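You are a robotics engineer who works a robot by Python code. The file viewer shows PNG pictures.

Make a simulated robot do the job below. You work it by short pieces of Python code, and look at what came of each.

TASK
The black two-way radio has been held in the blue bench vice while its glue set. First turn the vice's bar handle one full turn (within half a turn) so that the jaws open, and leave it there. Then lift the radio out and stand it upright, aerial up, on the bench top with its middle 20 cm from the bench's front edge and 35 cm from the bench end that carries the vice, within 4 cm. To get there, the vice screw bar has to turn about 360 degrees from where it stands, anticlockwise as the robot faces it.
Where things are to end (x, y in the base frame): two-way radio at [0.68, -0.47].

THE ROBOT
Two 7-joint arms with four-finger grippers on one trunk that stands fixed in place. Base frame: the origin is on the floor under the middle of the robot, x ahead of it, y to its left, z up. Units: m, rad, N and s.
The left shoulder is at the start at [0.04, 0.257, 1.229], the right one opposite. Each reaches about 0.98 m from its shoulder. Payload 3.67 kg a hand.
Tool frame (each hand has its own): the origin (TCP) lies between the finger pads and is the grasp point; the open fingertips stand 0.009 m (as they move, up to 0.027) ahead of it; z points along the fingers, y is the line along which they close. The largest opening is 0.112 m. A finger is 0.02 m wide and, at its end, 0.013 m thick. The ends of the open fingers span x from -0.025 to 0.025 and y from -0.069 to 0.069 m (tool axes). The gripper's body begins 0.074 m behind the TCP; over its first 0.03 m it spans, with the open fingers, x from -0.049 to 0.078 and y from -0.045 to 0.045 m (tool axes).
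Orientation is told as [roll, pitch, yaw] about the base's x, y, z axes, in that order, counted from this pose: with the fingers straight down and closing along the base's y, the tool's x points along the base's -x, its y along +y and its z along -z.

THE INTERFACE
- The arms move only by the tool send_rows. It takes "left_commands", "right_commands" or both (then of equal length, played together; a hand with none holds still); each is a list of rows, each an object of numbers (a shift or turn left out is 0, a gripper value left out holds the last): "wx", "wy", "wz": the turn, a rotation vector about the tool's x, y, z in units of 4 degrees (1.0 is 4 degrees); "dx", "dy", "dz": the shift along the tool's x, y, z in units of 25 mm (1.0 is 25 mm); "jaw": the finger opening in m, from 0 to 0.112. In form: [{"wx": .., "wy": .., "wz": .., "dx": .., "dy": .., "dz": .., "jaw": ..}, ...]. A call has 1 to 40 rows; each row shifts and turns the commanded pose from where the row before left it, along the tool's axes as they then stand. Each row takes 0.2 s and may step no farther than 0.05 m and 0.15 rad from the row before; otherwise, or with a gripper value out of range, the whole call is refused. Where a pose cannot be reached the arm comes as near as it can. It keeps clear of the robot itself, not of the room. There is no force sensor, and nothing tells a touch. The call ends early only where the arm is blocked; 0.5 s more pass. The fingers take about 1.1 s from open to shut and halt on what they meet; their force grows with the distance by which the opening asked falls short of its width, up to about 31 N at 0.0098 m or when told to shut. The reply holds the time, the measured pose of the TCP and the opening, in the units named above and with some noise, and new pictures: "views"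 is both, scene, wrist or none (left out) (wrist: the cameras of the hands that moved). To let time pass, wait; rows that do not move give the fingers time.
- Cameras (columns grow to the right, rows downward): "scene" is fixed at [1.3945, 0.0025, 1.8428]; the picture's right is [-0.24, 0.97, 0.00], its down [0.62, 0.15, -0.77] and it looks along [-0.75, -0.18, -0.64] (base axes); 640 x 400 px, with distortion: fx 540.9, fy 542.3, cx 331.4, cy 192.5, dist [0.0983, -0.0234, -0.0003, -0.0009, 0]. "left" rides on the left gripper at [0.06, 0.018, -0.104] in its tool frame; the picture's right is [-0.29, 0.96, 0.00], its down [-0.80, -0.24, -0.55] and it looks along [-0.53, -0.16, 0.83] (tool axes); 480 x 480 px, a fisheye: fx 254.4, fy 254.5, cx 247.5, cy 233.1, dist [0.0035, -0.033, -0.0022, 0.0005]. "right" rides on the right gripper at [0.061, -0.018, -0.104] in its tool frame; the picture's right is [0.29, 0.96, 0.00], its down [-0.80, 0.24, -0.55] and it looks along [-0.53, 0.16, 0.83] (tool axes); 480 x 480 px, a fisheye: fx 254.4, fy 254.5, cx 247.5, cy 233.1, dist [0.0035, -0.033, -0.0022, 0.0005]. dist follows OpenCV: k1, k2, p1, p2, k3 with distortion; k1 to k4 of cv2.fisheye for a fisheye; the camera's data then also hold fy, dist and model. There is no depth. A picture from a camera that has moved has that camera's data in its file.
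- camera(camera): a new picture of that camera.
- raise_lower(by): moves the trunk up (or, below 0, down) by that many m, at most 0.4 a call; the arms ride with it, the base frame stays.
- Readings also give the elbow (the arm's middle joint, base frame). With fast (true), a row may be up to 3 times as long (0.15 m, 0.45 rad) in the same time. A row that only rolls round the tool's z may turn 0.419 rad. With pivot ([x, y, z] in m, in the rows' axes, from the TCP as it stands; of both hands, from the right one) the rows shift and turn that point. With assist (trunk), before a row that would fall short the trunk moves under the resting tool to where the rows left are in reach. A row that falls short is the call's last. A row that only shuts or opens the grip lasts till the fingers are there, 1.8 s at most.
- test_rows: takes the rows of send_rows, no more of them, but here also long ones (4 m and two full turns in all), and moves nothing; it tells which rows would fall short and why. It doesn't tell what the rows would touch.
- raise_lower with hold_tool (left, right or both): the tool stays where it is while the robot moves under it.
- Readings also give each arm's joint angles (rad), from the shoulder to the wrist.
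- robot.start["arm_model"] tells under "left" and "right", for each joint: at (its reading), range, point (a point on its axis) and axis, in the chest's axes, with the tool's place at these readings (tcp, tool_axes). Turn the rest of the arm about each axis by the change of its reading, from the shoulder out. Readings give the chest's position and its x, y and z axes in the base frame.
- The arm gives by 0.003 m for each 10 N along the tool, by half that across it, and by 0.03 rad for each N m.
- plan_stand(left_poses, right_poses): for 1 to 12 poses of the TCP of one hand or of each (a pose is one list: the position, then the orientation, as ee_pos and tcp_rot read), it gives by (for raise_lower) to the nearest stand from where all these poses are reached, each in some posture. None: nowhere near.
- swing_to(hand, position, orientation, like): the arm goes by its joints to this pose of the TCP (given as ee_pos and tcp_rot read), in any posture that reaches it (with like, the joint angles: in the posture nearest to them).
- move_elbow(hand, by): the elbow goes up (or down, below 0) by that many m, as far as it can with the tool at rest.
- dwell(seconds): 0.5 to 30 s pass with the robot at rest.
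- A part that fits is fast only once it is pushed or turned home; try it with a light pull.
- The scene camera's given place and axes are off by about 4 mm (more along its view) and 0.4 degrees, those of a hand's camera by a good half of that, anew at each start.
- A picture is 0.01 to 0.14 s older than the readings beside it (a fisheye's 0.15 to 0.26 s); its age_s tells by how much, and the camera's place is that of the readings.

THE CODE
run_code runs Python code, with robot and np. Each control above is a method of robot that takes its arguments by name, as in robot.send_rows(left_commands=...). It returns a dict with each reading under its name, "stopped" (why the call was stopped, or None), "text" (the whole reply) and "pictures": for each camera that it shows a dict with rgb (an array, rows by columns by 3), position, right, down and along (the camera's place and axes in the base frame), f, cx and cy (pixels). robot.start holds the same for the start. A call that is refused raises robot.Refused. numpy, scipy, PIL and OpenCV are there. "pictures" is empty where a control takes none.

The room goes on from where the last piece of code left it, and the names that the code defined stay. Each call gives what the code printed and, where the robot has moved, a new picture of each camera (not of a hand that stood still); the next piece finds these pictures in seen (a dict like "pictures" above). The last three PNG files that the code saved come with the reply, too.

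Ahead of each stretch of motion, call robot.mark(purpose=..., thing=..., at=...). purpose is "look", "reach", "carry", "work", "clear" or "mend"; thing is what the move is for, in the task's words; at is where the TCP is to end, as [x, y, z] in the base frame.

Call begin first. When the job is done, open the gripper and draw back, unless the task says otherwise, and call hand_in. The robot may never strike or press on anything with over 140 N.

Request:
begin()

```text
The code runs in /workdir/runs/start0.
t: 0.0
left_ee_pos: [0.5447, 0.0784, 1.2709]
left_tcp_rot: [0.0, 0.0, 0.001]
left_finger_gap: 0.112
left_joint angles: [1.941, 0.499, -1.412, 1.508, 1.888, -1.913, 1.093]
left_elbow: [0.3383, 0.3961, 1.3514]
right_ee_pos: [0.3593, -0.3601, 1.2333]
right_tcp_rot: [0.002, 0.003, 0.001]
right_finger_gap: 0.1118
right_joint angles: [0.253, 1.92, 0.269, 2.197, 2.166, -1.768, 0.689]
right_elbow: [0.0374, -0.5847, 1.362]
trunk travel left (down, up): [-0.35, 0.164]
chest position: [0.0043, -0.0006, 1.2273]
chest axes: [[1.0, -0.0002, -0.0038], [0.0002, 1.0, 0.0012], [0.0038, -0.0012, 1.0]]
at 0 s; pictures: scene, right, left
```

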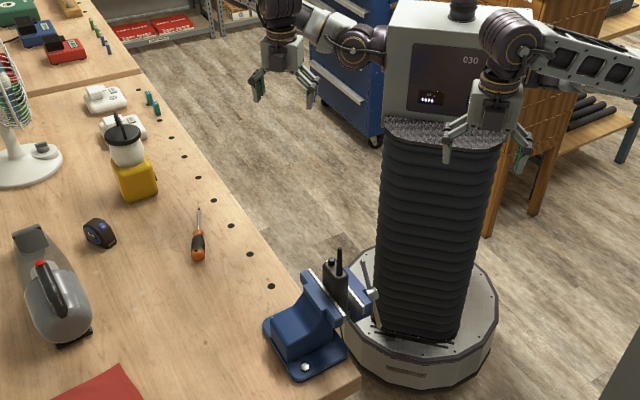

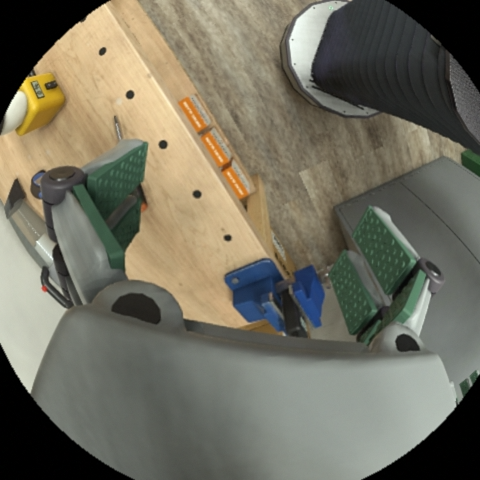

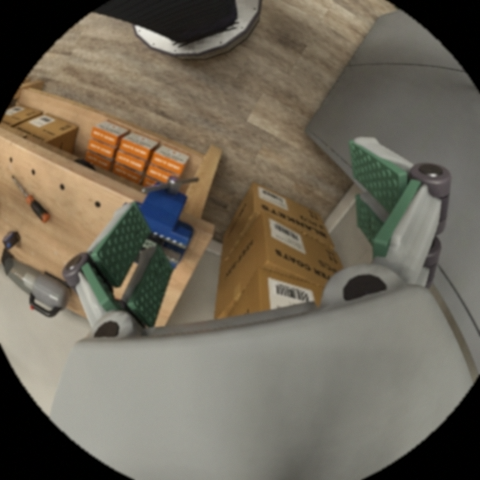

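```python
import cv2, json
from PIL import Image
S=robot.start
print(S.keys())
for k,v in S['pictures'].items():
    print(k,{a:(b if a!='rgb' else b.shape) for a,b in v.items()})
print(json.dumps(S['arm_model'],default=str))
def crop(p,x0,y0,x1,y1,s,name,grid=True):
    im=p['rgb'][y0:y1,x0:x1]
    im=cv2.resize(im,None,fx=s,fy=s,interpolation=cv2.INTER_CUBIC).copy()
    if grid:
        for x in range((x0+9)//10*10,x1,10):
            X=int((x-x0+0.5)*s); cv2.line(im,(X,0),(X,6),(255,255,0),1)
            if x%20==0: cv2.putText(im,str(x),(X-12,18),cv2.FONT_HERSHEY_SIMPLEX,0.4,(255,255,0),1)
        for y in range((y0+9)//10*10,y1,10):
            Y=int((y-y0+0.5)*s); cv2.line(im,(0,Y),(6,Y),(255,255,0),1)
            if y%20==0: cv2.putText(im,str(y),(8,Y+4),cv2.FONT_HERSHEY_SIMPLEX,0.4,(255,255,0),1)
    Image.fromarray(im).save(name)
P=S['pictures']
crop(P['scene'],250,230,410,400,6,'a.png')
crop(P['right'],210,230,350,350,7,'b.png')
crop(P['left'],100,150,230,310,6,'c.png')
```

```text
dict_keys(['stopped', 'text', 't', 'left_ee_pos', 'left_tcp_rot', 'left_finger_gap', 'left_joint angles', 'left_elbow', 'right_ee_pos', 'right_tcp_rot', 'right_finger_gap', 'right_joint angles', 'right_elbow', 'trunk travel left (down, up)', 'chest position', 'chest axes', 'pictures', 'arm_model'])
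scene {'position': array([1.3945, 0.0025, 1.8428]), 'right': array([-0.2387,  0.9711,  0.    ]), 'down': array([ 0.6173,  0.1517, -0.772 ]), 'along': array([-0.7497, -0.1843, -0.6357]), 'f': 540.9, 'cx': 331.4, 'cy': 192.5, 'fy': 542.3, 'dist': array([ 0.0983, -0.0234, -0.0003, -0.0009,  0.    ]), 'model': 'radial', 'age_s': 0.079, 'rgb': (400, 640, 3)}
right {'position': array([ 0.2986, -0.3774,  1.3365]), 'right': array([-2.890e-01,  9.573e-01,  9.000e-04]), 'down': array([0.7976, 0.2403, 0.5531]), 'along': array([ 0.5293,  0.1606, -0.833 ]), 'f': 254.4, 'cx': 247.5, 'cy': 233.1, 'fy': 254.5, 'dist': array([ 0.0035, -0.033 , -0.0022,  0.0005]), 'model': 'fisheye', 'age_s': 0.153, 'rgb': (480, 480, 3)}
left {'position': array([0.4849, 0.0951, 1.3726]), 'right': array([ 0.2872,  0.9578, -0.0011]), 'down': array([ 0.7985, -0.2388,  0.5527]), 'along': array([ 0.5291, -0.1596, -0.8334]), 'f': 254.4, 'cx': 247.5, 'cy': 233.1, 'fy': 254.5, 'dist': array([ 0.0035, -0.033 , -0.0022,  0.0005]), 'model': 'fisheye', 'age_s': 0.235, 'rgb': (480, 480, 3)}
{"left": {"at": [1.94081, 0.49882, -1.41145, 1.50831, 1.88932, -1.91358, 1.09258], "range": [[-1.15192, 2.96706], [-0.40143, 2.56563], [-2.56563, 2.56563], [0.03491, 2.51327], [-2.86234, 2.86234], [-2.00713, 2.00713], [-3.00197, 3.00197]], "point": [[0.0354, 0.1826, 0.0008], [0.0354, 0.2581, 0.0007], [0.1216, 0.3085, 0.0345], [0.335, 0.3983, 0.1236], [0.4159, 0.3087, 0.1768], [0.5333, 0.0819, 0.2694], [0.5336, 0.0818, 0.2144]], "axis": [[0.0, -1.0, 0.0012], [-0.3651, 0.0012, 0.931], [-0.8175, -0.4787, -0.3201], [0.4312, -0.1404, -0.8913], [-0.432, 0.8351, -0.3406], [-0.8873, -0.4612, -0.0053], [-0.0069, 0.0018, 1.0]], "slides": [false, false, false, false, false, false, false], "tcp": [0.5348, 0.0815, 0.0479], "tool_axes": [[-1.0,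 -0.001, -0.0069], [-0.001, 1.0, -0.0018], [0.0069, -0.0018, -1.0]]}, "right": {"at": [0.25307, 1.91916, 0.26948, 2.19667, 2.16578, -1.76837, 0.68958], "range": [[-1.15192, 2.96706], [-0.40143, 2.56563], [-2.56563, 2.56563], [0.03491, 2.51327], [-2.86234, 2.86234], [-2.00713, 2.00713], [-3.00197, 3.00197]], "point": [[0.0354, -0.1796, 0.0013], [0.0354, -0.255, 0.0014], [0.0262, -0.3541, 0.0363], [0.033, -0.5823, 0.1335], [0.1437, -0.5253, 0.1771], [0.3488, -0.3556, 0.2315], [0.3491, -0.3557, 0.1765]], "axis": [[0.0, -1.0, 0.0012], [-0.9672, -0.0003, -0.254], [-0.0867, -0.9395, 0.3313], [-0.4876, 0.33, 0.8083], [0.7548, 0.6246, 0.2004], [0.6366, -0.7712, 0.0055], [0.0067, -0.0016, -1.0]], "slides": [false, false, false, false, false, false, false], "tcp": [0.3502, -0.356, 0.01], "tool_axes": [[-1.0, -0.0005, -0.0067], [-0.0005, 1.0, -0.0016], [0.0067, -0.0016, -1.0]]}}
at 0 s; pictures: a.png, b.png, c.png
```

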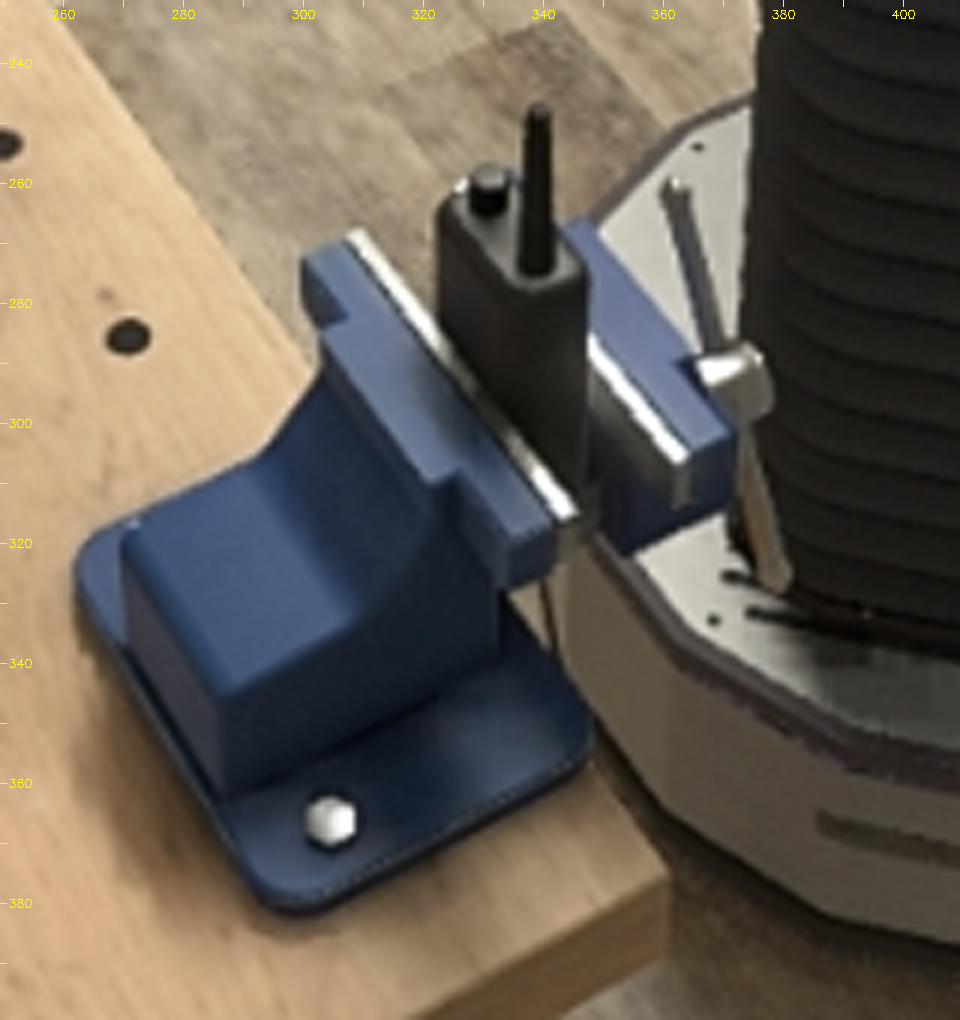

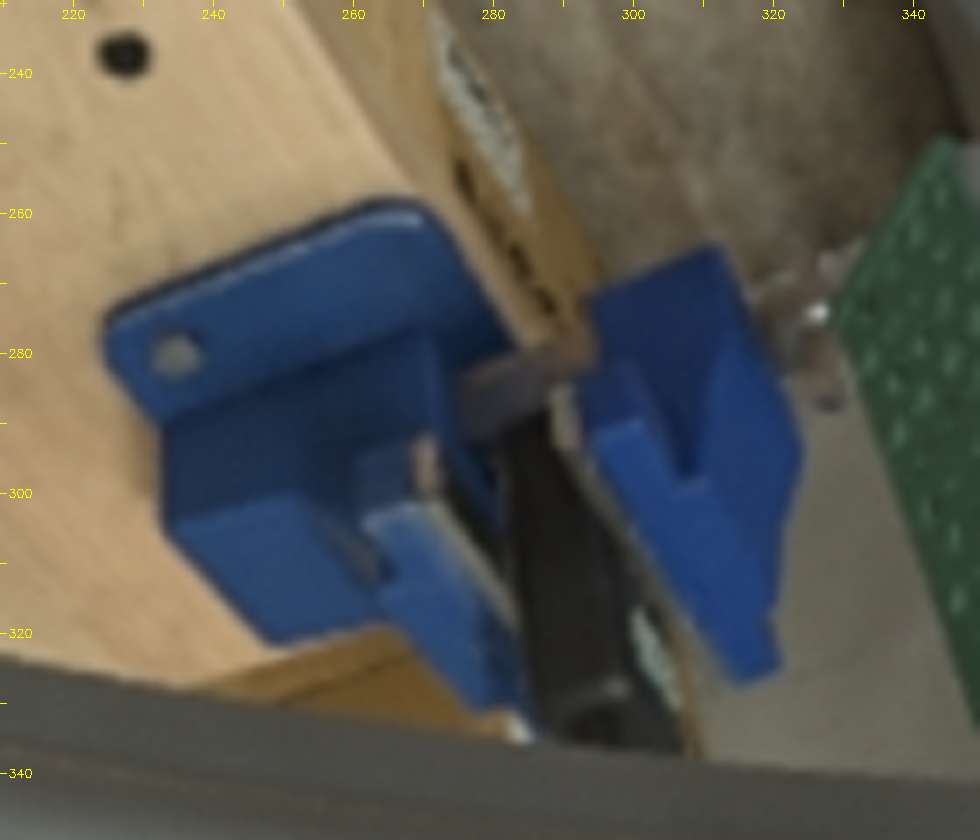

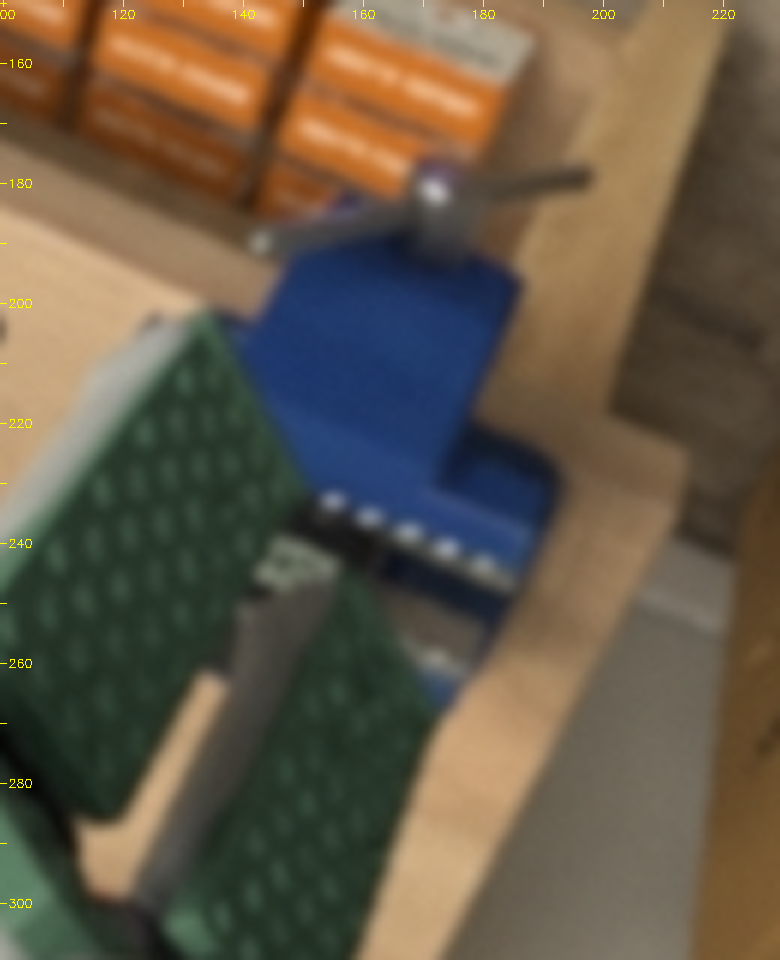

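```python
from scipy.spatial.transform import Rotation as Rot
np.set_printoptions(precision=4,suppress=True)
def ray(p,u,v):
    K=np.array([[p['f'],0,p['cx']],[0,p['fy'],p['cy']],[0,0,1.]])
    pt=np.array([[[u,v]]],float)
    if p['model']=='fisheye':
        x,y=(u-p['cx'])/p['f'],(v-p['cy'])/p['fy']; td=np.hypot(x,y); k=p['dist']; th=td
        for _ in range(30):
            f=th*(1+k[0]*th**2+k[1]*th**4+k[2]*th**6+k[3]*th**8)-td
            df=1+3*k[0]*th**2+5*k[1]*th**4+7*k[2]*th**6+9*k[3]*th**8
            th-=f/df
        d=np.array([np.sin(th)*x/max(td,1e-9),np.sin(th)*y/max(td,1e-9),np.cos(th)])
    else:
        n=cv2.undistortPoints(pt,K,np.array(p['dist']))[0,0]; d=np.array([n[0],n[1],1])
    w=d[0]*np.array(p['right'])+d[1]*np.array(p['down'])+d[2]*np.array(p['along'])
    return np.array(p['position']),w/np.linalg.norm(w)
def proj(p,X):
    d=np.array(X,float)-p['position']; c=np.array([d@p['right'],d@p['down'],d@p['along']]); k=p['dist']
    if p['model']=='fisheye':
        r=np.hypot(c[0],c[1]); th=np.arctan2(r,c[2]); td=th*(1+k[0]*th**2+k[1]*th**4+k[2]*th**6+k[3]*th**8)
        return np.array([p['cx']+p['f']*td*c[0]/r,p['cy']+p['fy']*td*c[1]/r])
    x,y=c[0]/c[2],c[1]/c[2]; r2=x*x+y*y; g=1+k[0]*r2+k[1]*r2*r2
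    return np.array([p['cx']+p['f']*(x*g+2*k[2]*x*y+k[3]*(r2+2*x*x)),p['cy']+p['fy']*(y*g+k[2]*(r2+2*y*y)+2*k[3]*x*y)])
def tri(*obs):
    A=np.zeros((3,3));b=np.zeros(3)
    for p,u,v in obs:
        o,d=ray(p,u,v); M=np.eye(3)-np.outer(d,d); A+=M; b+=M@o
    X=np.linalg.solve(A,b)
    return X,[np.round(proj(p,X)-[u,v],1) for p,u,v in obs]
def onz(p,u,v,z):
    o,d=ray(p,u,v); return o+d*(z-o[2])/d[2]
sc,rc,lc=P['scene'],P['right'],P['left']
print('holes')
hs=[(270.5,285.3),(249.5,253.5),(231.5,225.5),(214.5,200.5)]
hr=[(227.2,237.3),(196.5,194),(163,144.5),(130,94.5)]
hl=[(97.5,204),(62.5,186),(34.5,171),(10,158)]
for a,b,c in zip(hs,hr,hl): print(tri((sc,*a),(rc,*b),(lc,*c)))
print('corner',tri((sc,360.5,375),(lc,213.5,225)))
print('hub',tri((sc,375,291),(lc,172.5,181)))
print('end1',tri((sc,361.7,260),(lc,142.5,189.5)))
print('end2',tri((sc,378.5,326),(lc,197,178.5)))
crop(sc,0,0,320,400,3,'a.png')
crop(rc,0,0,480,480,2,'b.png')
crop(lc,0,0,480,480,2,'c.png')
```

```text
holes
(array([ 0.614 , -0.3314,  0.8754]), [array([ 1.5, -0.3]), array([-1.3, -0.8]), array([0.3, 0.9])])
(array([ 0.5292, -0.4158,  0.874 ]), [array([ 1.1, -0. ]), array([-0.6, -1.2]), array([0.1, 1.2])])
(array([ 0.4445, -0.4996,  0.872 ]), [array([0.3, 0.2]), array([ 0.5, -0.9]), array([-0.2,  0.8])])
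(array([ 0.357 , -0.5855,  0.8737]), [array([-0.1, -1.3]), array([ 0.5, -1.6]), array([1.1, 1.1])])
corner (array([ 0.7732, -0.0844,  0.8441]), [array([2.2, 1.2]), array([-2. ,  0.4])])
hub (array([ 0.613 , -0.0934,  0.9222]), [array([-1. , -0.7]), array([ 1.3, -0.2])])
end1 (array([ 0.5905, -0.1279,  0.986 ]), [array([-0.1, -0.1]), array([ 0.2, -0. ])])
end2 (array([ 0.6467, -0.0727,  0.8466]), [array([0.4, 0.2]), array([-0.5,  0.1])])
at 0 s; pictures: a.png, b.png, c.png
```

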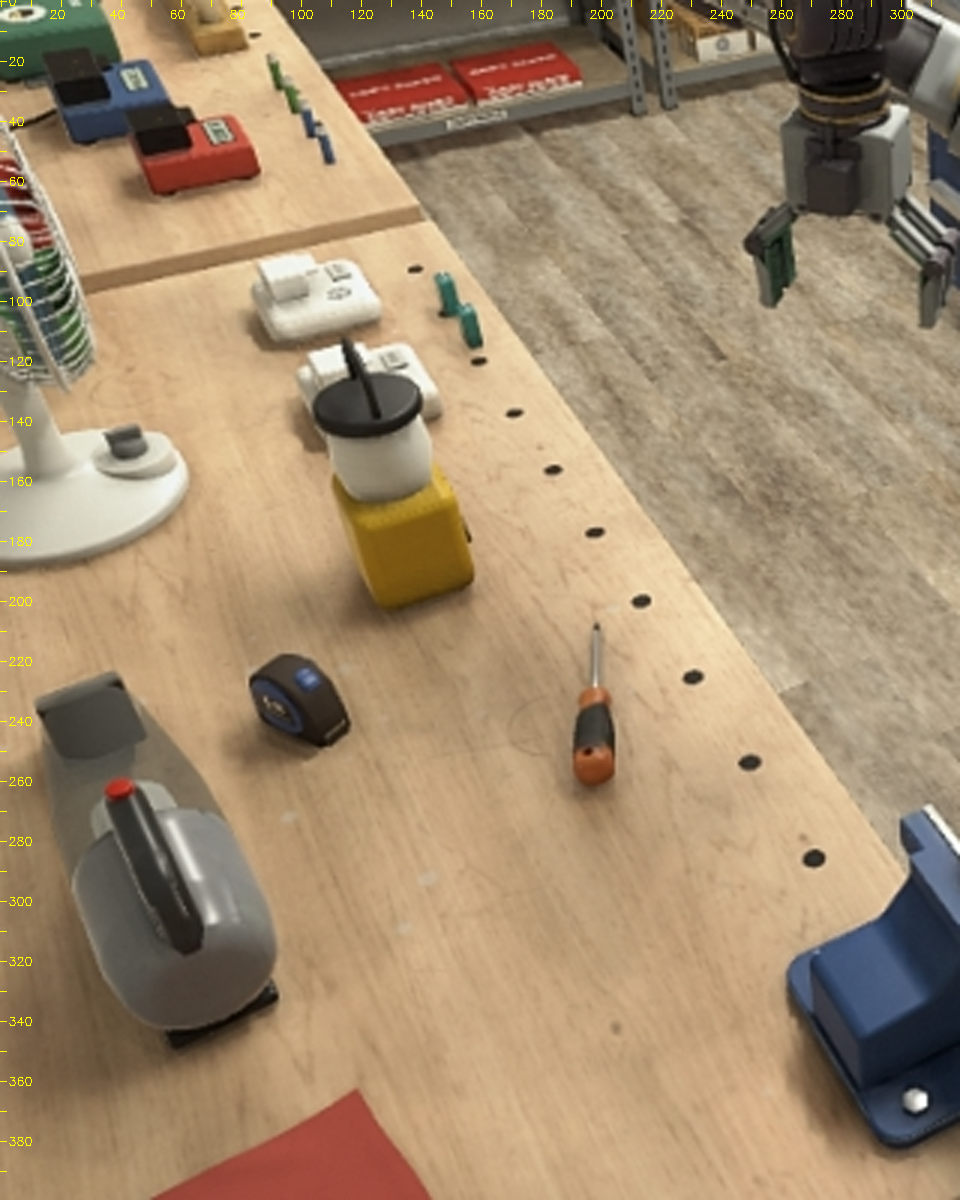

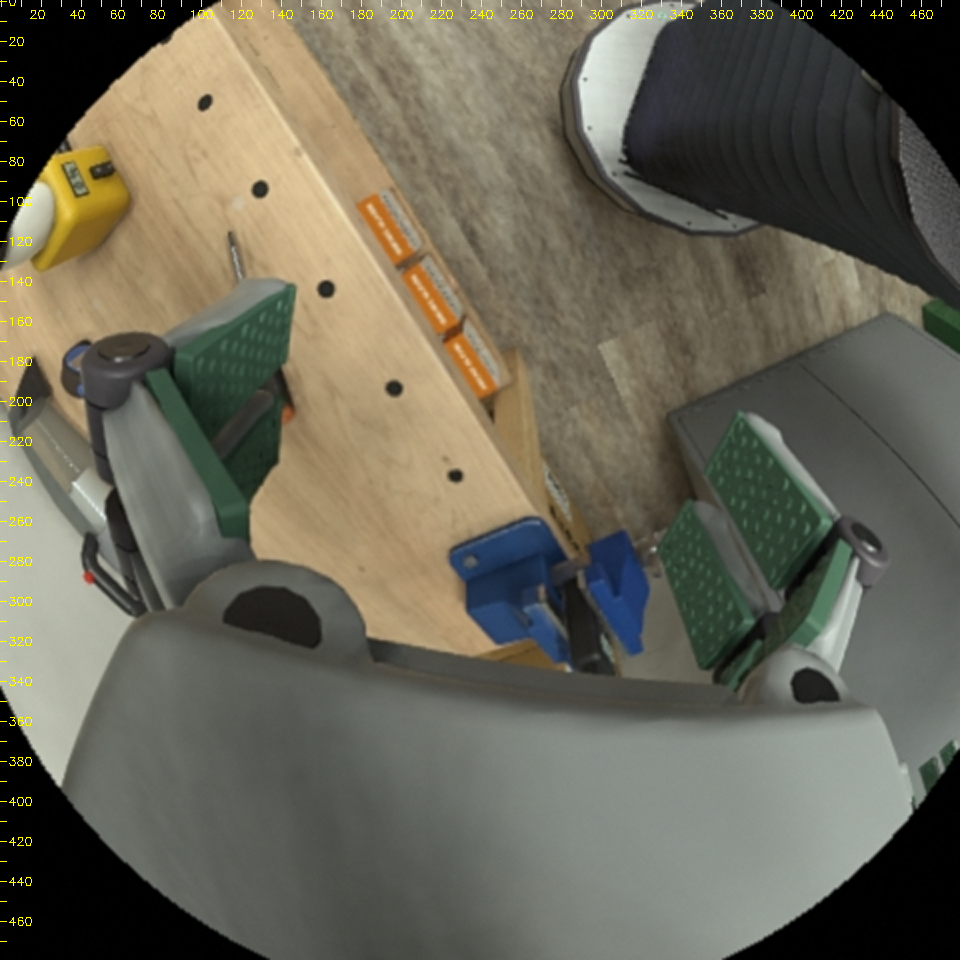

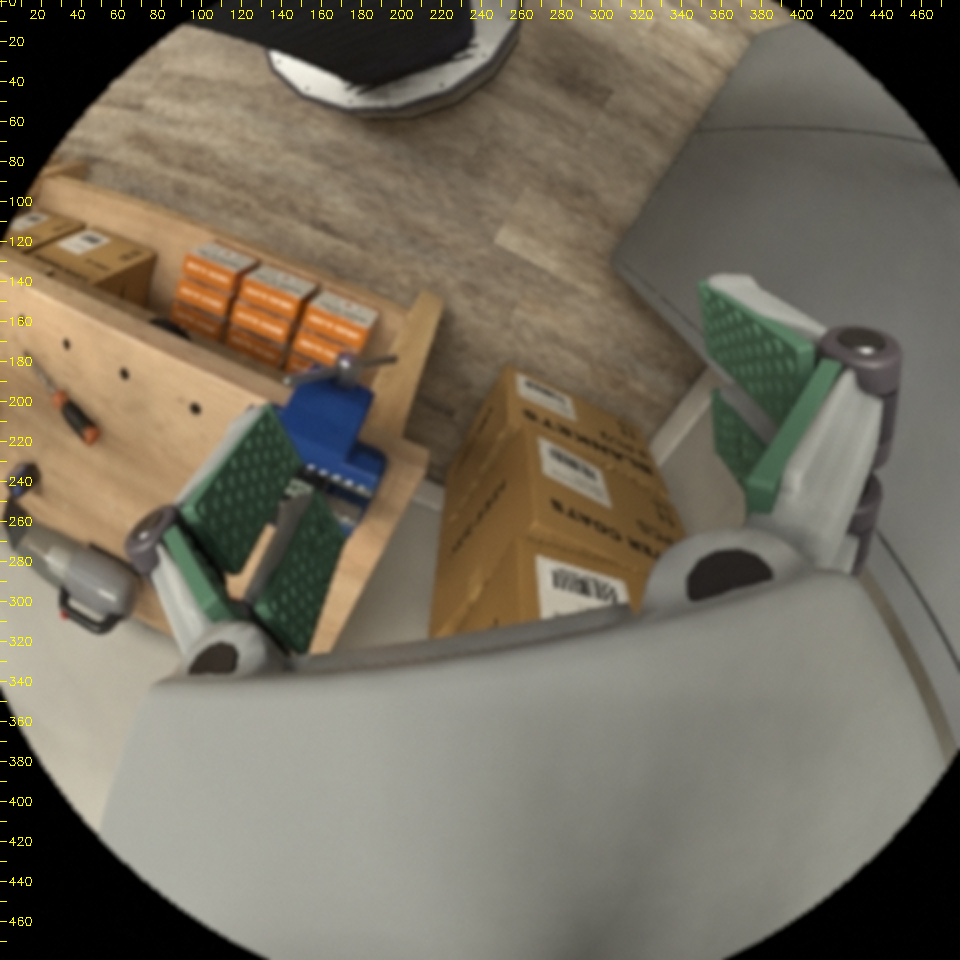

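```python
def avg(cam,n=6):
    ps=[robot.camera(camera=cam)['pictures'][cam] for _ in range(n)]
    p=dict(ps[-1]); p['rgb']=np.mean([q['rgb'].astype(float) for q in ps],0).round().astype(np.uint8); return p
sc=avg('scene'); rc=avg('right'); lc=avg('left')
def gam(p,g=0.6):
    q=dict(p); q['rgb']=(255*(p['rgb']/255.)**g).astype(np.uint8); return q
crop(gam(sc),295,238,395,338,10,'a.png')
crop(gam(rc),250,255,340,345,11,'b.png')
crop(gam(lc),125,165,215,275,9,'c.png')
```

```text
at 0 s; pictures: a.png, b.png, c.png
```

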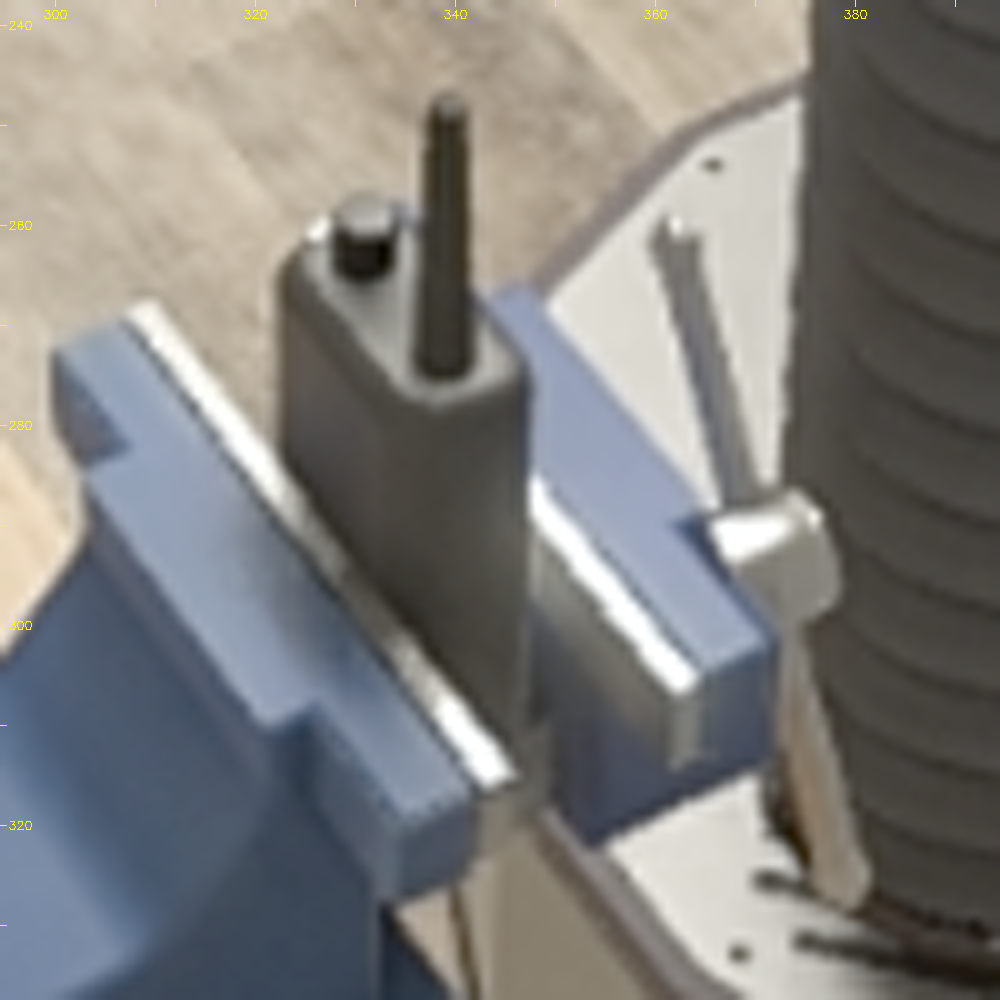

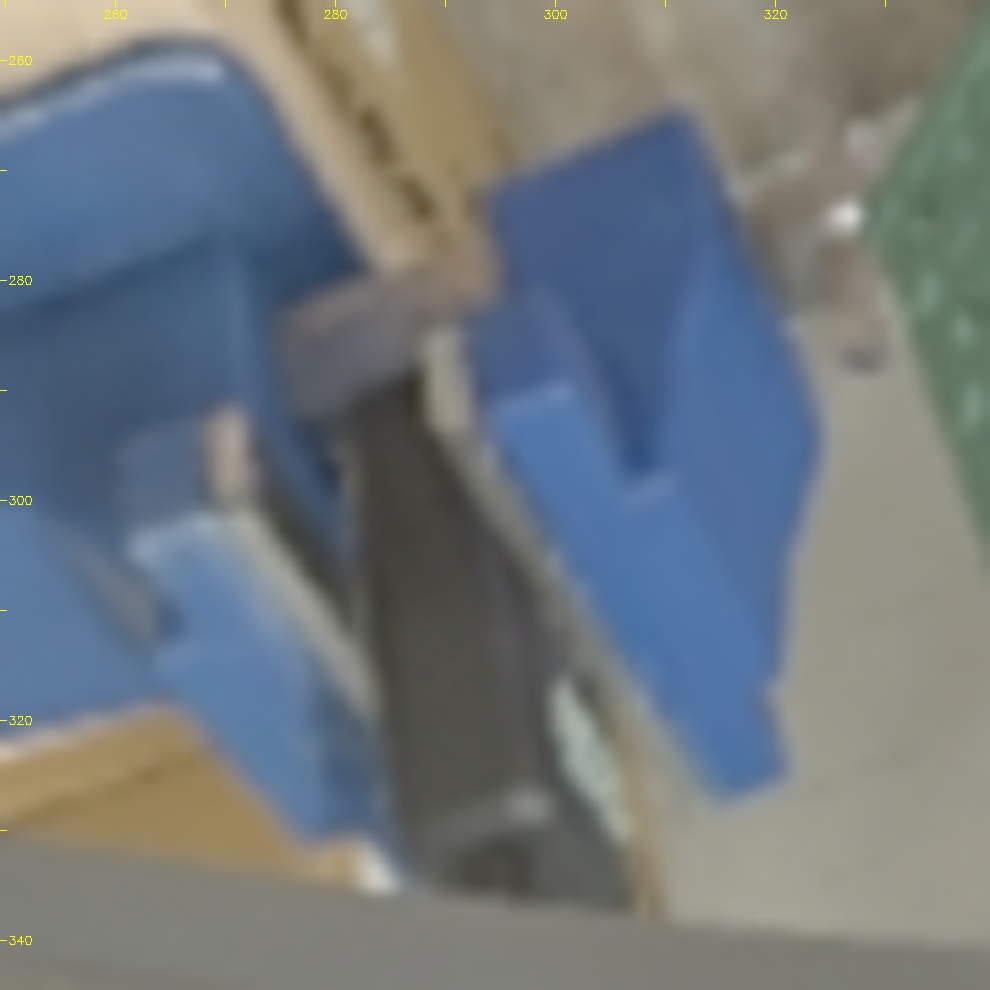

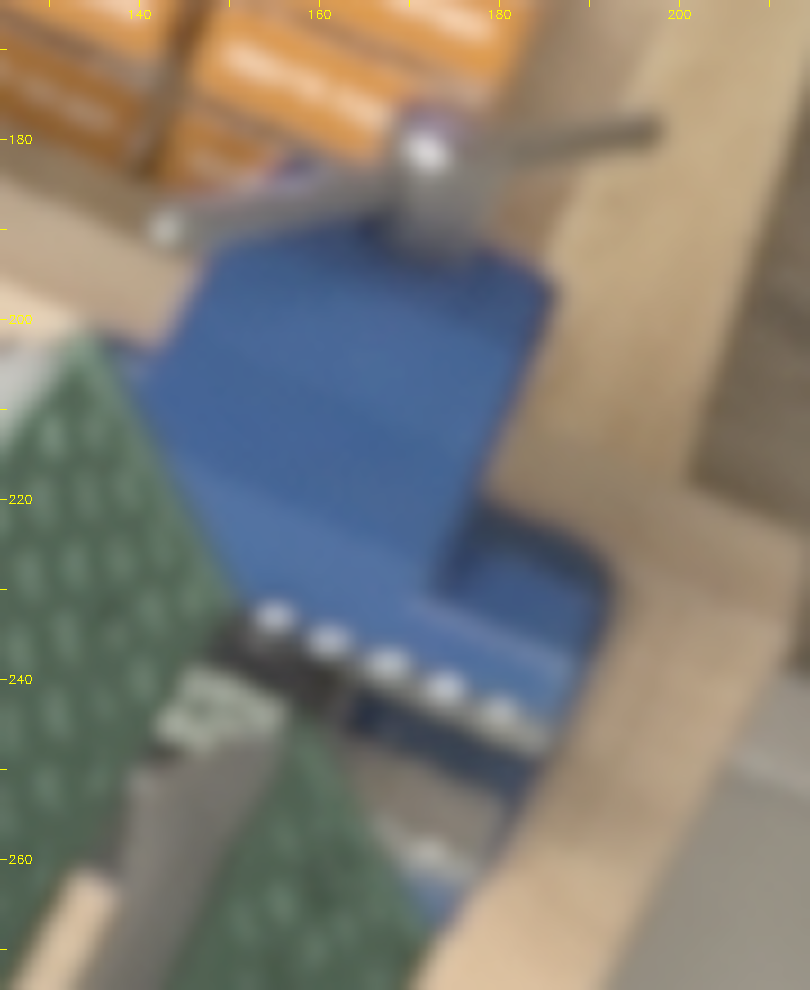

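```python
ang=np.radians(44.7)
E=np.array([np.cos(ang),np.sin(ang),0]); N=np.array([np.sin(ang),-np.cos(ang),0]); Z=np.array([0,0,1.])
O=np.array([0.6186,-0.100,0.0])
def B(X): return np.array([(X-O)@E,(X-O)@N,X[2]])
def W(e,n,z): return O+e*E+n*N+z*Z
pts={'fix plate e- inner':[(sc,310.5,267.5),(rc,272.5,300.5)],
'fix e- back':[(sc,300,273),(rc,261.5,304.5)],
'fix plate e+ inner':[(sc,346,315),(lc,177,261.5)],
'mov plate e+ inner':[(sc,362,306.8),(lc,184,248.5)],
'mov e+ outer':[(sc,371.5,302),(lc,189,239),(rc,321,325)],
'mov e- outer':[(sc,347.5,266),(rc,301.5,290)],
'bar top':[(sc,362,261),(lc,143,190),(rc,328,286.5)],
'bar bot':[(sc,378.7,326),(lc,197,179)],
'radio top fr e-':[(sc,333.5,258),(rc,298,327.5)],
'radio top bk e-':[(sc,323.5,264),(rc,287,332)],
}
for k,o in pts.items():
    X,r=tri(*o); print(k,X,B(X),r)
def onplane(p,u,v,ax,val):
    o,d=ray(p,u,v); a={'e':E,'n':N}[ax]; t=(val-(o-O)@a)/(d@a); return o+t*d
for nm,uv in [('aerial tip',(339.2,247.5)),('aerial base',(339,273.3)),('knob top',(331,259.3)),('knob base',(331,263.5))]:
    for n in (0.085,0.09,0.095): print(nm,B(onplane(sc,*uv,'n',n)))
for n in (0.07,0.075,0.08): print('radio bottom',B(onplane(rc,287.5,288.5,'n',n)))
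print('slide', B(onplane(rc,276,284,'e',-0.02)),B(onplane(rc,276,284,'e',-0.025)))
print('corner',onz(sc,360.5,375,0.874),B(onz(sc,360.5,375,0.874)),B(onz(lc,213.5,233,0.874)))
print('screwdriver',onz(sc,197,260,0.885),onz(sc,198.5,208,0.878))
print(proj(sc,[0.68,-0.47,0.874]))
```

```text
fix plate e- inner [ 0.651  -0.2222  1.002 ] [-0.0629  0.1096  1.002 ] [array([ 1.4, -0.2]), array([-1.5,  0. ])]
fix e- back [ 0.6699 -0.2391  1.001 ] [-0.0614  0.1349  1.001 ] [array([ 1.6, -0.2]), array([-1.7,  0.1])]
fix plate e+ inner [ 0.7483 -0.1285  0.9966] [0.0721 0.1115 0.9966] [array([-0.6, -0.4]), array([ 0.7, -0.1])]
mov plate e+ inner [ 0.7225 -0.1015  0.9969] [0.0728 0.0741 0.9969] [array([-0.2, -0.1]), array([ 0.2, -0. ])]
mov e+ outer [ 0.7054 -0.0818  1.    ] [0.0745 0.0482 1.    ] [array([ 1.9, -1.1]), array([0.5, 0.9]), array([-1.7, -0.8])]
mov e- outer [ 0.6196 -0.1593  0.9868] [-0.041   0.0429  0.9868] [array([-3.1,  0.8]), array([3.3, 0.1])]
bar top [ 0.593  -0.1238  0.9909] [-0.035  -0.0011  0.9909] [array([ 1.3, -1.5]), array([1.2, 1.1]), array([-1.7, -1. ])]
bar bot [ 0.6474 -0.0724  0.8479] [0.0399 0.0007 0.8479] [array([0.3, 0.2]), array([-0.4,  0.1])]
radio top fr e- [ 0.6601 -0.1702  1.0533] [-0.0199  0.0791  1.0533] [array([ 1.7, -0.4]), array([-1.8, -0. ])]
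radio top bk e- [ 0.6802 -0.1852  1.0529] [-0.0162  0.1039  1.0529] [array([ 1.9, -0.4]), array([-2., -0.])]
aerial tip [0.0042 0.085  1.1056]
aerial tip [0.0121 0.09   1.1151]
aerial tip [0.0201 0.095  1.1246]
aerial base [0.0046 0.085  1.0338]
aerial base [0.0126 0.09   1.0442]
aerial base [0.0206 0.095  1.0547]
knob top [-0.0264  0.085   1.0457]
knob top [-0.018   0.09    1.0559]
knob top [-0.0096  0.095   1.0662]
knob base [-0.0264  0.085   1.0335]
knob base [-0.018   0.09    1.0439]
knob base [-0.0096  0.095   1.0543]
radio bottom [-0.0708  0.07    0.994 ]
radio bottom [-0.0528  0.075   0.9765]
radio bottom [-0.0348  0.08    0.959 ]
slide [-0.02    0.1098  0.9177] [-0.025   0.1081  0.9229]
corner [ 0.7903 -0.0865  0.874 ] [0.1315 0.1111 0.874 ] [0.1293 0.0961 0.874 ]
screwdriver [ 0.5893 -0.528   0.885 ] [ 0.4059 -0.6093  0.878 ]
[204.3273 296.3768]
at 0 s; pictures: none, as the robot has not moved
```

```python
from scipy.optimize import least_squares
def adj(p,x):
    q=dict(p); R=Rot.from_rotvec(x[3:6]).as_matrix()
    q['position']=p['position']+x[:3]
    for k in ('right','down','along'): q[k]=R@p[k]
    return q
obs=[]
for a,b,c in zip(hs,hr,hl): obs.append([('s',)+a,('r',)+b,('l',)+c])
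obs.append([('s',198.2,177.2),('r',102,50.8)])
obs.append([('s',198.5,208),('r',115,115.5)])
nm={id(sc):'s',id(rc):'r',id(lc):'l'}
keys=['fix plate e- inner','fix e- back','fix plate e+ inner','mov plate e+ inner','mov e+ outer','bar top','bar bot','radio top fr e-','radio top bk e-']
for k in keys: obs.append([(nm[id(p)],u,v) for p,u,v in pts[k]])
C0={'s':sc,'r':rc,'l':lc}
X0=np.array([tri(*[(C0[c],u,v) for c,u,v in o])[0] for o in obs])
def res(x):
    C={c:adj(C0[c],x[6*i:6*i+6]) for i,c in enumerate('srl')}
    X=x[18:].reshape(-1,3); r=[]
    for o,Xi in zip(obs,X):
        for c,u,v in o: r+=list((proj(C[c],Xi)-[u,v])/0.6)
    r+=list(x[0:3]/0.004)+list(x[3:6]/0.005)
    for i in (6,12): r+=list(x[i:i+3]/0.002)+list(x[i+3:i+6]/0.004)
    r+=list((X[:5,2]-X[:5,2].mean())/0.001)
    return np.array(r)
s=least_squares(res,np.r_[np.zeros(18),X0.ravel()],loss='soft_l1')
print(s.x[:18].reshape(3,6),s.cost)
X=s.x[18:].reshape(-1,3)
for k,Xi in zip(['h']*5+['sd']+keys,X): print(k,Xi,B(Xi))
d=X[0]-X[4]; print('angle',np.degrees(np.arctan2(d[1],d[0])))
sc2,rc2,lc2=[adj(C0[c],s.x[6*i:6*i+6]) for i,c in enumerate('srl')]
print('radio bottom back',B(onplane(rc2,281,291,'n',0.108)),B(onplane(rc2,281,291,'e',-0.022)))
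print('cabinet floor',onz(lc2,305,130,0),onz(lc2,353,185,0),onz(lc2,352,66,0),onz(rc2,334,206,0),onz(rc2,442,157,0),onz(rc2,354,240,0))
print('box',onz(lc2,255,183,0),onz(lc2,293,195,0))

AM=S['arm_model']
def fk(side,q,chest=None):
    m=AM[side]; R=np.eye(3); t=np.zeros(3); P_=[]
    for i in range(7):
        a=np.array(m['axis'][i]); a/=np.linalg.norm(a); p=np.array(m['point'][i])
        P_.append(R@p+t)
        Ri=Rot.from_rotvec(a*(q[i]-m['at'][i])).as_matrix()
        t=R@(p-Ri@p)+t; R=R@Ri
    T=np.array(m['tool_axes']).T
    c=np.array(S['chest position']) if chest is None else np.array(chest); A=np.array(S['chest axes']).T
    return c+A@(R@np.array(m['tcp'])+t), A@R@T, [c+A@p for p in P_]
print(fk('left',S['left_joint angles']))
R0=np.diag([-1,1,-1.])
def Rm(rpy): return Rot.from_euler('xyz',rpy).as_matrix()@R0
def rpy(R): return Rot.from_matrix(R@R0.T).as_euler('xyz')
def ik(side,p,R,q0,chest=None,w=1e-3,free7=False):
    rg=np.array(AM[side]['range']); lo,hi=rg[:,0].copy(),rg[:,1].copy()
    if free7: lo[6],hi[6]=-20,20
    def f(q):
        a,b,_=fk(side,q,chest); return np.r_[a-p,0.3*Rot.from_matrix(b@R.T).as_rotvec(),w*(q-q0)]
    s=least_squares(f,np.clip(q0,lo+1e-4,hi-1e-4),bounds=(lo,hi)); return s.x,np.linalg.norm(s.fun[:6])
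bar=-0.464*E+0.886*Z; bar/=np.linalg.norm(bar)
def frame(x,z):
    z=z/np.linalg.norm(z); x=x-z*(x@z); x/=np.linalg.norm(x); return np.c_[x,np.cross(z,x),z]
rng=np.random.default_rng(0)
rg=np.array(AM['left']['range'])
out=[]
for i in range(30):
    q,e=ik('left',W(0,0,0.918),frame(bar,N),rng.uniform(rg[:,0],rg[:,1]),w=1e-5,free7=True)
    if e<1e-3: q[6]=(q[6]+np.pi)%(2*np.pi)-np.pi; out.append((q,fk('left',q)[2][3]))
for q,el in sorted(out,key=lambda a:(a[0][5]>0,a[1][2])): print(np.round(q,2),np.round(el,2))
```

```text
[[-0.002   0.001   0.0015  0.0019  0.0044  0.0016]
 [-0.0001 -0.0005 -0.0014  0.0004  0.0007 -0.0061]
 [ 0.0005  0.0002  0.0008 -0.0048  0.0003  0.0015]] 9.128388312293458
h [ 0.6111 -0.3315  0.8805] [-0.1682  0.1593  0.8805]
h [ 0.5268 -0.4152  0.8804] [-0.287   0.1595  0.8804]
h [ 0.4423 -0.4981  0.8803] [-0.4053  0.159   0.8803]
h [ 0.3572 -0.5825  0.8805] [-0.5252  0.1591  0.8805]
h [ 0.2723 -0.6684  0.8804] [-0.646   0.1604  0.8804]
sd [ 0.4015 -0.607   0.8836] [-0.5109  0.2077  0.8836]
fix plate e- inner [ 0.6457 -0.2239  1.0052] [-0.0679  0.1072  1.0052]
fix e- back [ 0.6644 -0.2408  1.0039] [-0.0664  0.1323  1.0039]
fix plate e+ inner [ 0.7453 -0.1262  1.0039] [0.0716 0.1078 1.0039]
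mov plate e+ inner [ 0.7195 -0.0996  1.0046] [0.072  0.0706 1.0046]
mov e+ outer [ 0.703  -0.083   1.0033] [0.0719 0.0473 1.0033]
bar top [ 0.5909 -0.125   0.9948] [-0.0373 -0.0017  0.9948]
bar bot [ 0.6454 -0.0709  0.8586] [ 0.0395 -0.0019  0.8586]
radio top fr e- [ 0.6551 -0.1722  1.056 ] [-0.0249  0.077   1.056 ]
radio top bk e- [ 0.6749 -0.1873  1.0553] [-0.0214  0.1016  1.0553]
angle 44.83723304302152
radio bottom back [-0.004   0.108   0.9264] [-0.022   0.1022  0.944 ]
cabinet floor [0.8037 0.317  0.    ] [1.2013 0.5483 0.    ] [0.4917 0.6656 0.    ] [ 0.8064  0.3271 -0.    ] [0.1967 0.9474 0.    ] [0.996  0.5891 0.    ]
box [ 1.0361 -0.0319  0.    ] [1.1725 0.1664 0.    ]
(array([0.5397, 0.0809, 1.2732]), array([[-1.    , -0.0023,  0.0044],
       [-0.0023,  1.    , -0.0003],
       [-0.0044, -0.0003, -1.    ]]), [array([0.0397, 0.182 , 1.2282]), array([0.0398, 0.2575, 1.2282]), array([0.1261, 0.3079, 1.2617]), array([0.3398, 0.3975, 1.3501]), array([0.421 , 0.3079, 1.4029]), array([0.5388, 0.081 , 1.4947]), array([0.539 , 0.081 , 1.4397])])
[-0.01 -0.36 -0.19  1.64  1.06 -0.65  1.29] [0.07 0.13 0.9 ]
[-0.01 -0.36 -0.18  1.64  1.06 -0.65  1.28] [0.07 0.13 0.9 ]
[-0.02 -0.4  -0.15  1.64  1.04 -0.68  1.25] [0.07 0.12 0.91]
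[ 0.37  0.32 -0.86  1.64 -0.09 -0.09 -3.05] [0.18 0.34 0.92]
[ 0.42  0.36 -0.93  1.64 -0.55 -0.1  -2.54] [0.2  0.36 0.93]
[ 0.47  0.39 -0.99  1.64 -0.82 -0.13 -2.21] [0.21 0.37 0.94]
[ 0.55  0.43 -1.09  1.64 -1.02 -0.19 -1.93] [0.22 0.38 0.95]
[ 0.79  0.51 -1.39  1.64 -1.13 -0.38 -1.58] [0.27 0.4  1.01]
[ 0.91  0.52 -1.53  1.64 -1.13 -0.46 -1.49] [0.29 0.4  1.03]
[ 1.12  0.5  -1.79  1.64 -1.08 -0.61 -1.34] [0.33 0.4  1.08]
[ 1.23  0.47 -1.93  1.64 -1.04 -0.69 -1.26] [0.34 0.39 1.11]
[ 1.39  0.4  -2.12  1.64 -0.97 -0.8  -1.15] [0.37 0.37 1.15]
[ 0.13  0.03 -0.51  1.64 -2.02  0.32 -1.49] [0.11 0.25 0.88]
[ 0.03 -0.19 -0.31  1.64 -2.03  0.52 -1.73] [0.08 0.18 0.89]
[ 0.25  0.21 -0.7   1.64 -2.23  0.15 -1.07] [0.15 0.31 0.9 ]
[-0.01 -0.38 -0.16  1.64 -2.09  0.67 -1.88] [0.07 0.12 0.9 ]
[ 0.34  0.29 -0.81  1.64 -2.81  0.09 -0.37] [0.17 0.34 0.91]
[ 0.34  0.29 -0.82  1.64 -2.85  0.09 -0.33] [0.17 0.34 0.91]
[ 1.02  0.51 -1.67  1.64  2.04  0.54  1.74] [0.31 0.4  1.06]
at 0 s; pictures: none, as the robot has not moved
```

```python
ang=np.radians(44.8)
E=np.array([np.cos(ang),np.sin(ang),0]); N=np.array([np.sin(ang),-np.cos(ang),0])
def barv(deg): # clockwise from up as the robot faces it
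    a=np.radians(deg); return -np.sin(a)*E+np.cos(a)*Z
def torows(p0,R0_,poses,jaws=None):
    rows=[];p,R=np.array(p0,float),R0_
    for i,(pn,Rn) in enumerate(poses):
        d=R.T@(pn-p)/0.025; w=np.degrees(Rot.from_matrix(R.T@Rn).as_rotvec())/4
        r=dict(dx=d[0],dy=d[1],dz=d[2],wx=w[0],wy=w[1],wz=w[2]); r={k:float(v) for k,v in r.items()}
        if jaws is not None and jaws[i] is not None: r['jaw']=float(jaws[i])
        rows.append(r); p,R=pn,Rn
    return rows
def steps(rows): return max(np.linalg.norm([r['dx'],r['dy'],r['dz']])*0.025 for r in rows),max(np.radians(4*np.linalg.norm([r['wx'],r['wy'],r['wz']])) for r in rows)
def pose(side,r): return np.array(r[side+'_ee_pos']),Rm(r[side+'_tcp_rot'])
print('jaw front',B(onplane(rc2,312,264,'e',-0.036)),B(onplane(rc2,294.5,272.5,'e',-0.036)),B(onplane(lc2,186,196,'e',0.036)))
q0=np.array(S['left_joint angles'])
Rg=frame(barv(29.4),N); pg=W(0.001,-0.11,0.927)
qg,e=ik('left',pg,Rg,np.array([0.9,0.52,-1.53,1.9,-1.13,-0.46,-1.49]),w=1e-3); print(qg,e)
for t in np.linspace(0,1,11):
    p,R,_=fk('left',q0+(qg-q0)*t); print(round(t,1),p,B(p),R[:,2],R[:,0])
p0,Rs=pose('left',S)
# tilt + roll path
def tiltroll(Rs,Rg,extra):
    ax=np.cross(Rs[:,2],Rg[:,2]); a=np.arctan2(np.linalg.norm(ax),Rs[:,2]@Rg[:,2]); ax/=np.linalg.norm(ax)
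    R1=Rot.from_rotvec(ax*a).as_matrix()@Rs
    r=Rot.from_matrix(R1.T@Rg).as_rotvec()[2]+extra
    return (lambda s,u:Rot.from_rotvec(ax*a*s).as_matrix()@Rs@Rot.from_rotvec([0,0,r*u]).as_matrix()),a,r
f,a,r=tiltroll(Rs,Rg,2*np.pi); print(np.degrees([a,r]))
poses=[(p0+(pg-p0)*t,f(t,t)) for t in np.linspace(0,1,21)[1:]]
pin=W(0.001,-0.016,0.927)
poses+=[(pin,Rg)]+[(pin,Rg@Rot.from_rotvec([0,0,-np.radians(d)]).as_matrix()) for d in range(30,361,30)]
for k in (20,33):
    try:
        t=robot.test_rows(left_commands=torows(p0,Rs,poses[:k])); print(t)
    except robot.Refused as ex: print('ref',ex)
```

```text
jaw front [-0.036   0.0166  0.9141] [-0.036   0.06    0.9182] [ 0.036  -0.0293  1.0005]
[ 0.8478  0.8039 -1.5632  1.9572 -1.1663 -0.5236 -1.53  ] 1.0166614860719434e-06
0.0 [0.5397 0.0809 1.2732] [ 0.0716 -0.184   1.2732] [ 0.0044 -0.0003 -1.    ] [-1.     -0.0023 -0.0044]
0.1 [0.6058 0.0961 1.2145] [ 0.1291 -0.1481  1.2145] [ 0.2159  0.0435 -0.9755] [-0.9598  0.193  -0.2039]
0.2 [0.6625 0.1136 1.1656] [ 0.1817 -0.1206  1.1656] [ 0.4224  0.0979 -0.9011] [-0.8315  0.4377 -0.3422]
0.3 [0.7068 0.1278 1.127 ] [ 0.2231 -0.0995  1.127 ] [ 0.6104  0.1369 -0.7802] [-0.6197  0.696  -0.3627]
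0.4 [0.7363 0.1336 1.0971] [ 0.2481 -0.0828  1.0971] [ 0.7687  0.1382 -0.6246] [-0.3537  0.9054 -0.2348]
0.5 [0.7491 0.1279 1.0729] [ 0.2531 -0.0697  1.0729] [ 0.8873  0.0875 -0.4528] [-0.0835  0.9961  0.0288]
0.6 [0.7438 0.1099 1.0507] [ 0.2367 -0.0608  1.0507] [ 0.9579 -0.0185 -0.2866] [0.1287 0.9198 0.3707]
0.7 [0.7195 0.0816 1.0268] [ 0.1995 -0.0578  1.0268] [ 0.9744 -0.1714 -0.1461] [0.2241 0.6753 0.7027]
0.8 [0.6765 0.0468 0.9988] [ 0.1445 -0.0634  0.9988] [ 0.9344 -0.3532 -0.0469] [0.1666 0.3168 0.9338]
0.9 [0.6162 0.0108 0.9654] [ 0.0764 -0.0803  0.9654] [ 0.8413 -0.5407  0.0022] [-0.0407 -0.0592  0.9974]
1.0 [ 0.5418 -0.0212  0.927 ] [ 0.001 -0.11   0.927] [ 0.7047 -0.7096  0.    ] [-0.3483 -0.3459  0.8712]
[ 90.     254.6573]
{'stopped': None, 'text': 'every row is in reach', 'every row is in reach': '', 'pictures': {}}
{'stopped': None, 'text': 'every row is in reach', 'every row is in reach': '', 'pictures': {}}
at 0 s; pictures: scene
```

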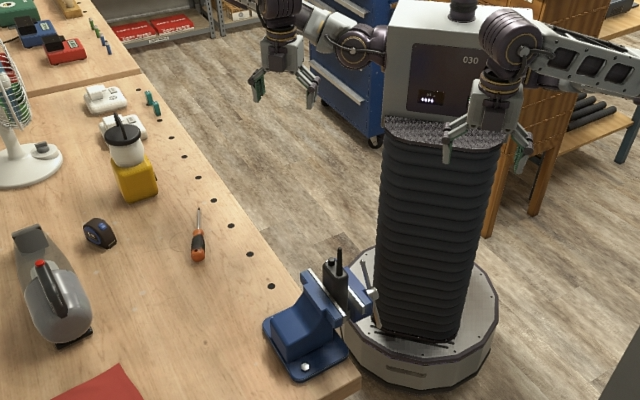

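```python
def trial(startdeg,extra,total,npre=16):
    Rg=frame(barv(startdeg),N)
    f,a,r=tiltroll(Rs,Rg,extra)
    poses=[(p0+(pg-p0)*t,f(t,t)) for t in np.linspace(0,1,npre+1)[1:]]
    poses+=[(pin,Rg)]+[(pin,Rg@Rot.from_rotvec([0,0,-np.radians(d)]).as_matrix()) for d in range(30,total+1,30)]
    try: print(startdeg,np.degrees(r),total,robot.test_rows(left_commands=torows(p0,Rs,poses))['text'])
    except robot.Refused as ex: print('ref',ex)
trial(209.4,0,360)
trial(29.4,2*np.pi,420)
```

```text
209.4 74.65729577951308 360 left hand would fall short: row 26, 27, 28, 29 (row 26: the arm would meet the robot's body; short by 0.001 m and 0.122 rad; another posture of the arm reaches the last pose; with assist the robot looks for a place from which the rows are in reach)
29.4 254.65729577951308 420 every row is in reach
at 0 s; pictures: scene
```

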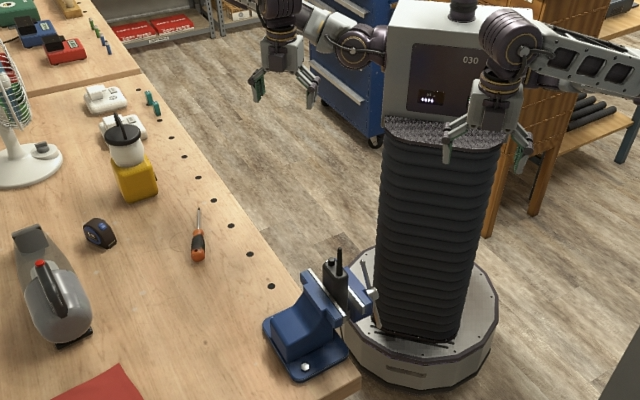

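```python
def ease(n,k=3):
    v=np.ones(n)
    for i in range(k): v[i]=v[-1-i]=(i+1)/(k+1)
    return np.cumsum(v)/v.sum()
pg=W(0.001,-0.09,0.927); Rg=frame(barv(29.4),N)
f,a,r=tiltroll(Rs,Rg,2*np.pi)
ts=ease(36,3)
poses=[(p0+(pg-p0)*t,f(t,t)) for t in ts]
rows=torows(p0,Rs,poses,[0.065]*36); print(steps(rows))
print(robot.test_rows(left_commands=rows)['text'])
robot.mark(purpose='reach',thing="vice's bar handle",at=[float(v) for v in W(0.001,-0.016,0.927)])
r1=robot.send_rows(left_commands=rows); print(r1['text'])
cmdL=(pg,Rg)
print(B(pose('left',r1)[0]),Rot.from_matrix(Rg.T@pose('left',r1)[1]).as_rotvec())
```

```text
(np.float64(0.010982524783113751), np.float64(0.14283696695407014))
every row is in reach
t: 8.3
left_ee_pos: [0.5539, -0.0356, 0.9264]
left_tcp_rot: [-1.563, 1.06, 0.788]
left_finger_gap: 0.0648
left_joint angles: [0.925, 0.764, -1.628, 1.932, -1.121, -0.555, -1.527]
left_elbow: [0.2574, 0.4741, 1.0595]
right_ee_pos: [0.3598, -0.3599, 1.2333]
right_tcp_rot: [0.002, 0.003, 0.001]
right_finger_gap: 0.1118
right_joint angles: [0.246, 1.923, 0.274, 2.192, 2.169, -1.766, 0.686]
right_elbow: [0.0367, -0.5826, 1.3615]
left joints allow a turn about the tool's z of: [1.92, -6.283]
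trunk travel left (down, up): [-0.35, 0.164]
chest position: [0.004, -0.0007, 1.2271]
chest axes: [[1.0, 0.0, -0.0033], [0.0, 1.0, 0.001], [0.0033, -0.001, 1.0]]
[-0.0005 -0.0913  0.9264] [-0.0025 -0.003  -0.0023]
at 8 s; pictures: scene, left
```

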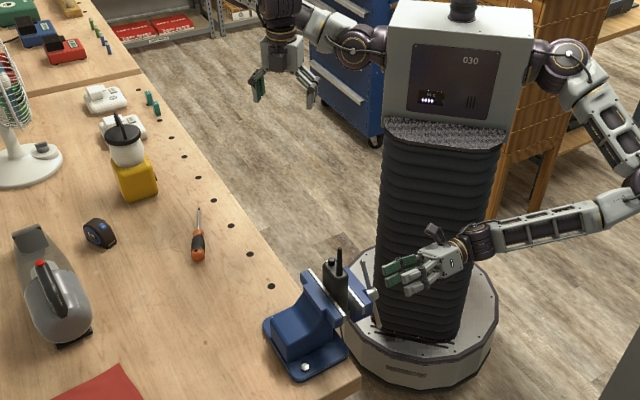

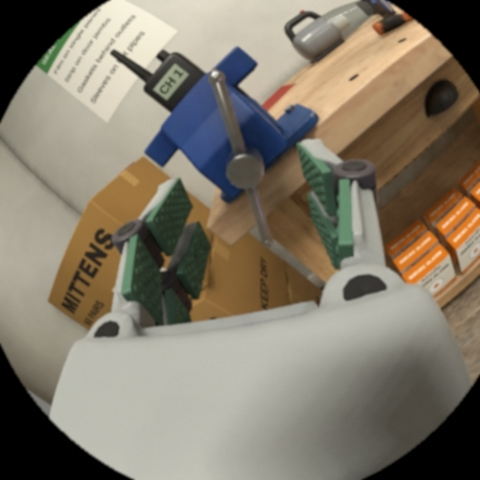

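```python
l1=avg('left'); s1=avg('scene')
crop(gam(l1,0.75),195,60,295,255,5,'a.png')
crop(gam(l1,0.6),100,35,265,175,6,'b.png')
crop(gam(s1,0.75),330,230,480,340,6,'c.png')
print({k:v for k,v in l1.items() if k!='rgb'})
print(proj(l1,W(0.001,-0.012,0.9267)),proj(l1,W(-0.0373,-0.0017,0.9948)),proj(l1,W(0.0395,-0.0019,0.8586)))
```

```text
{'position': array([0.4483, 0.0056, 0.9686]), 'right': array([-0.4949, -0.4868, -0.7198]), 'down': array([ 0.0338,  0.8169, -0.5758]), 'along': array([ 0.8683, -0.3093, -0.3878]), 'f': 254.4, 'cx': 247.5, 'cy': 233.1, 'fy': 254.5, 'dist': array([ 0.0035, -0.033 , -0.0022,  0.0005]), 'model': 'fisheye', 'age_s': 0.24}
[243.021  167.8048] [211.4285  69.6604] [267.6975 241.1974]
at 8 s; pictures: a.png, b.png, c.png
```

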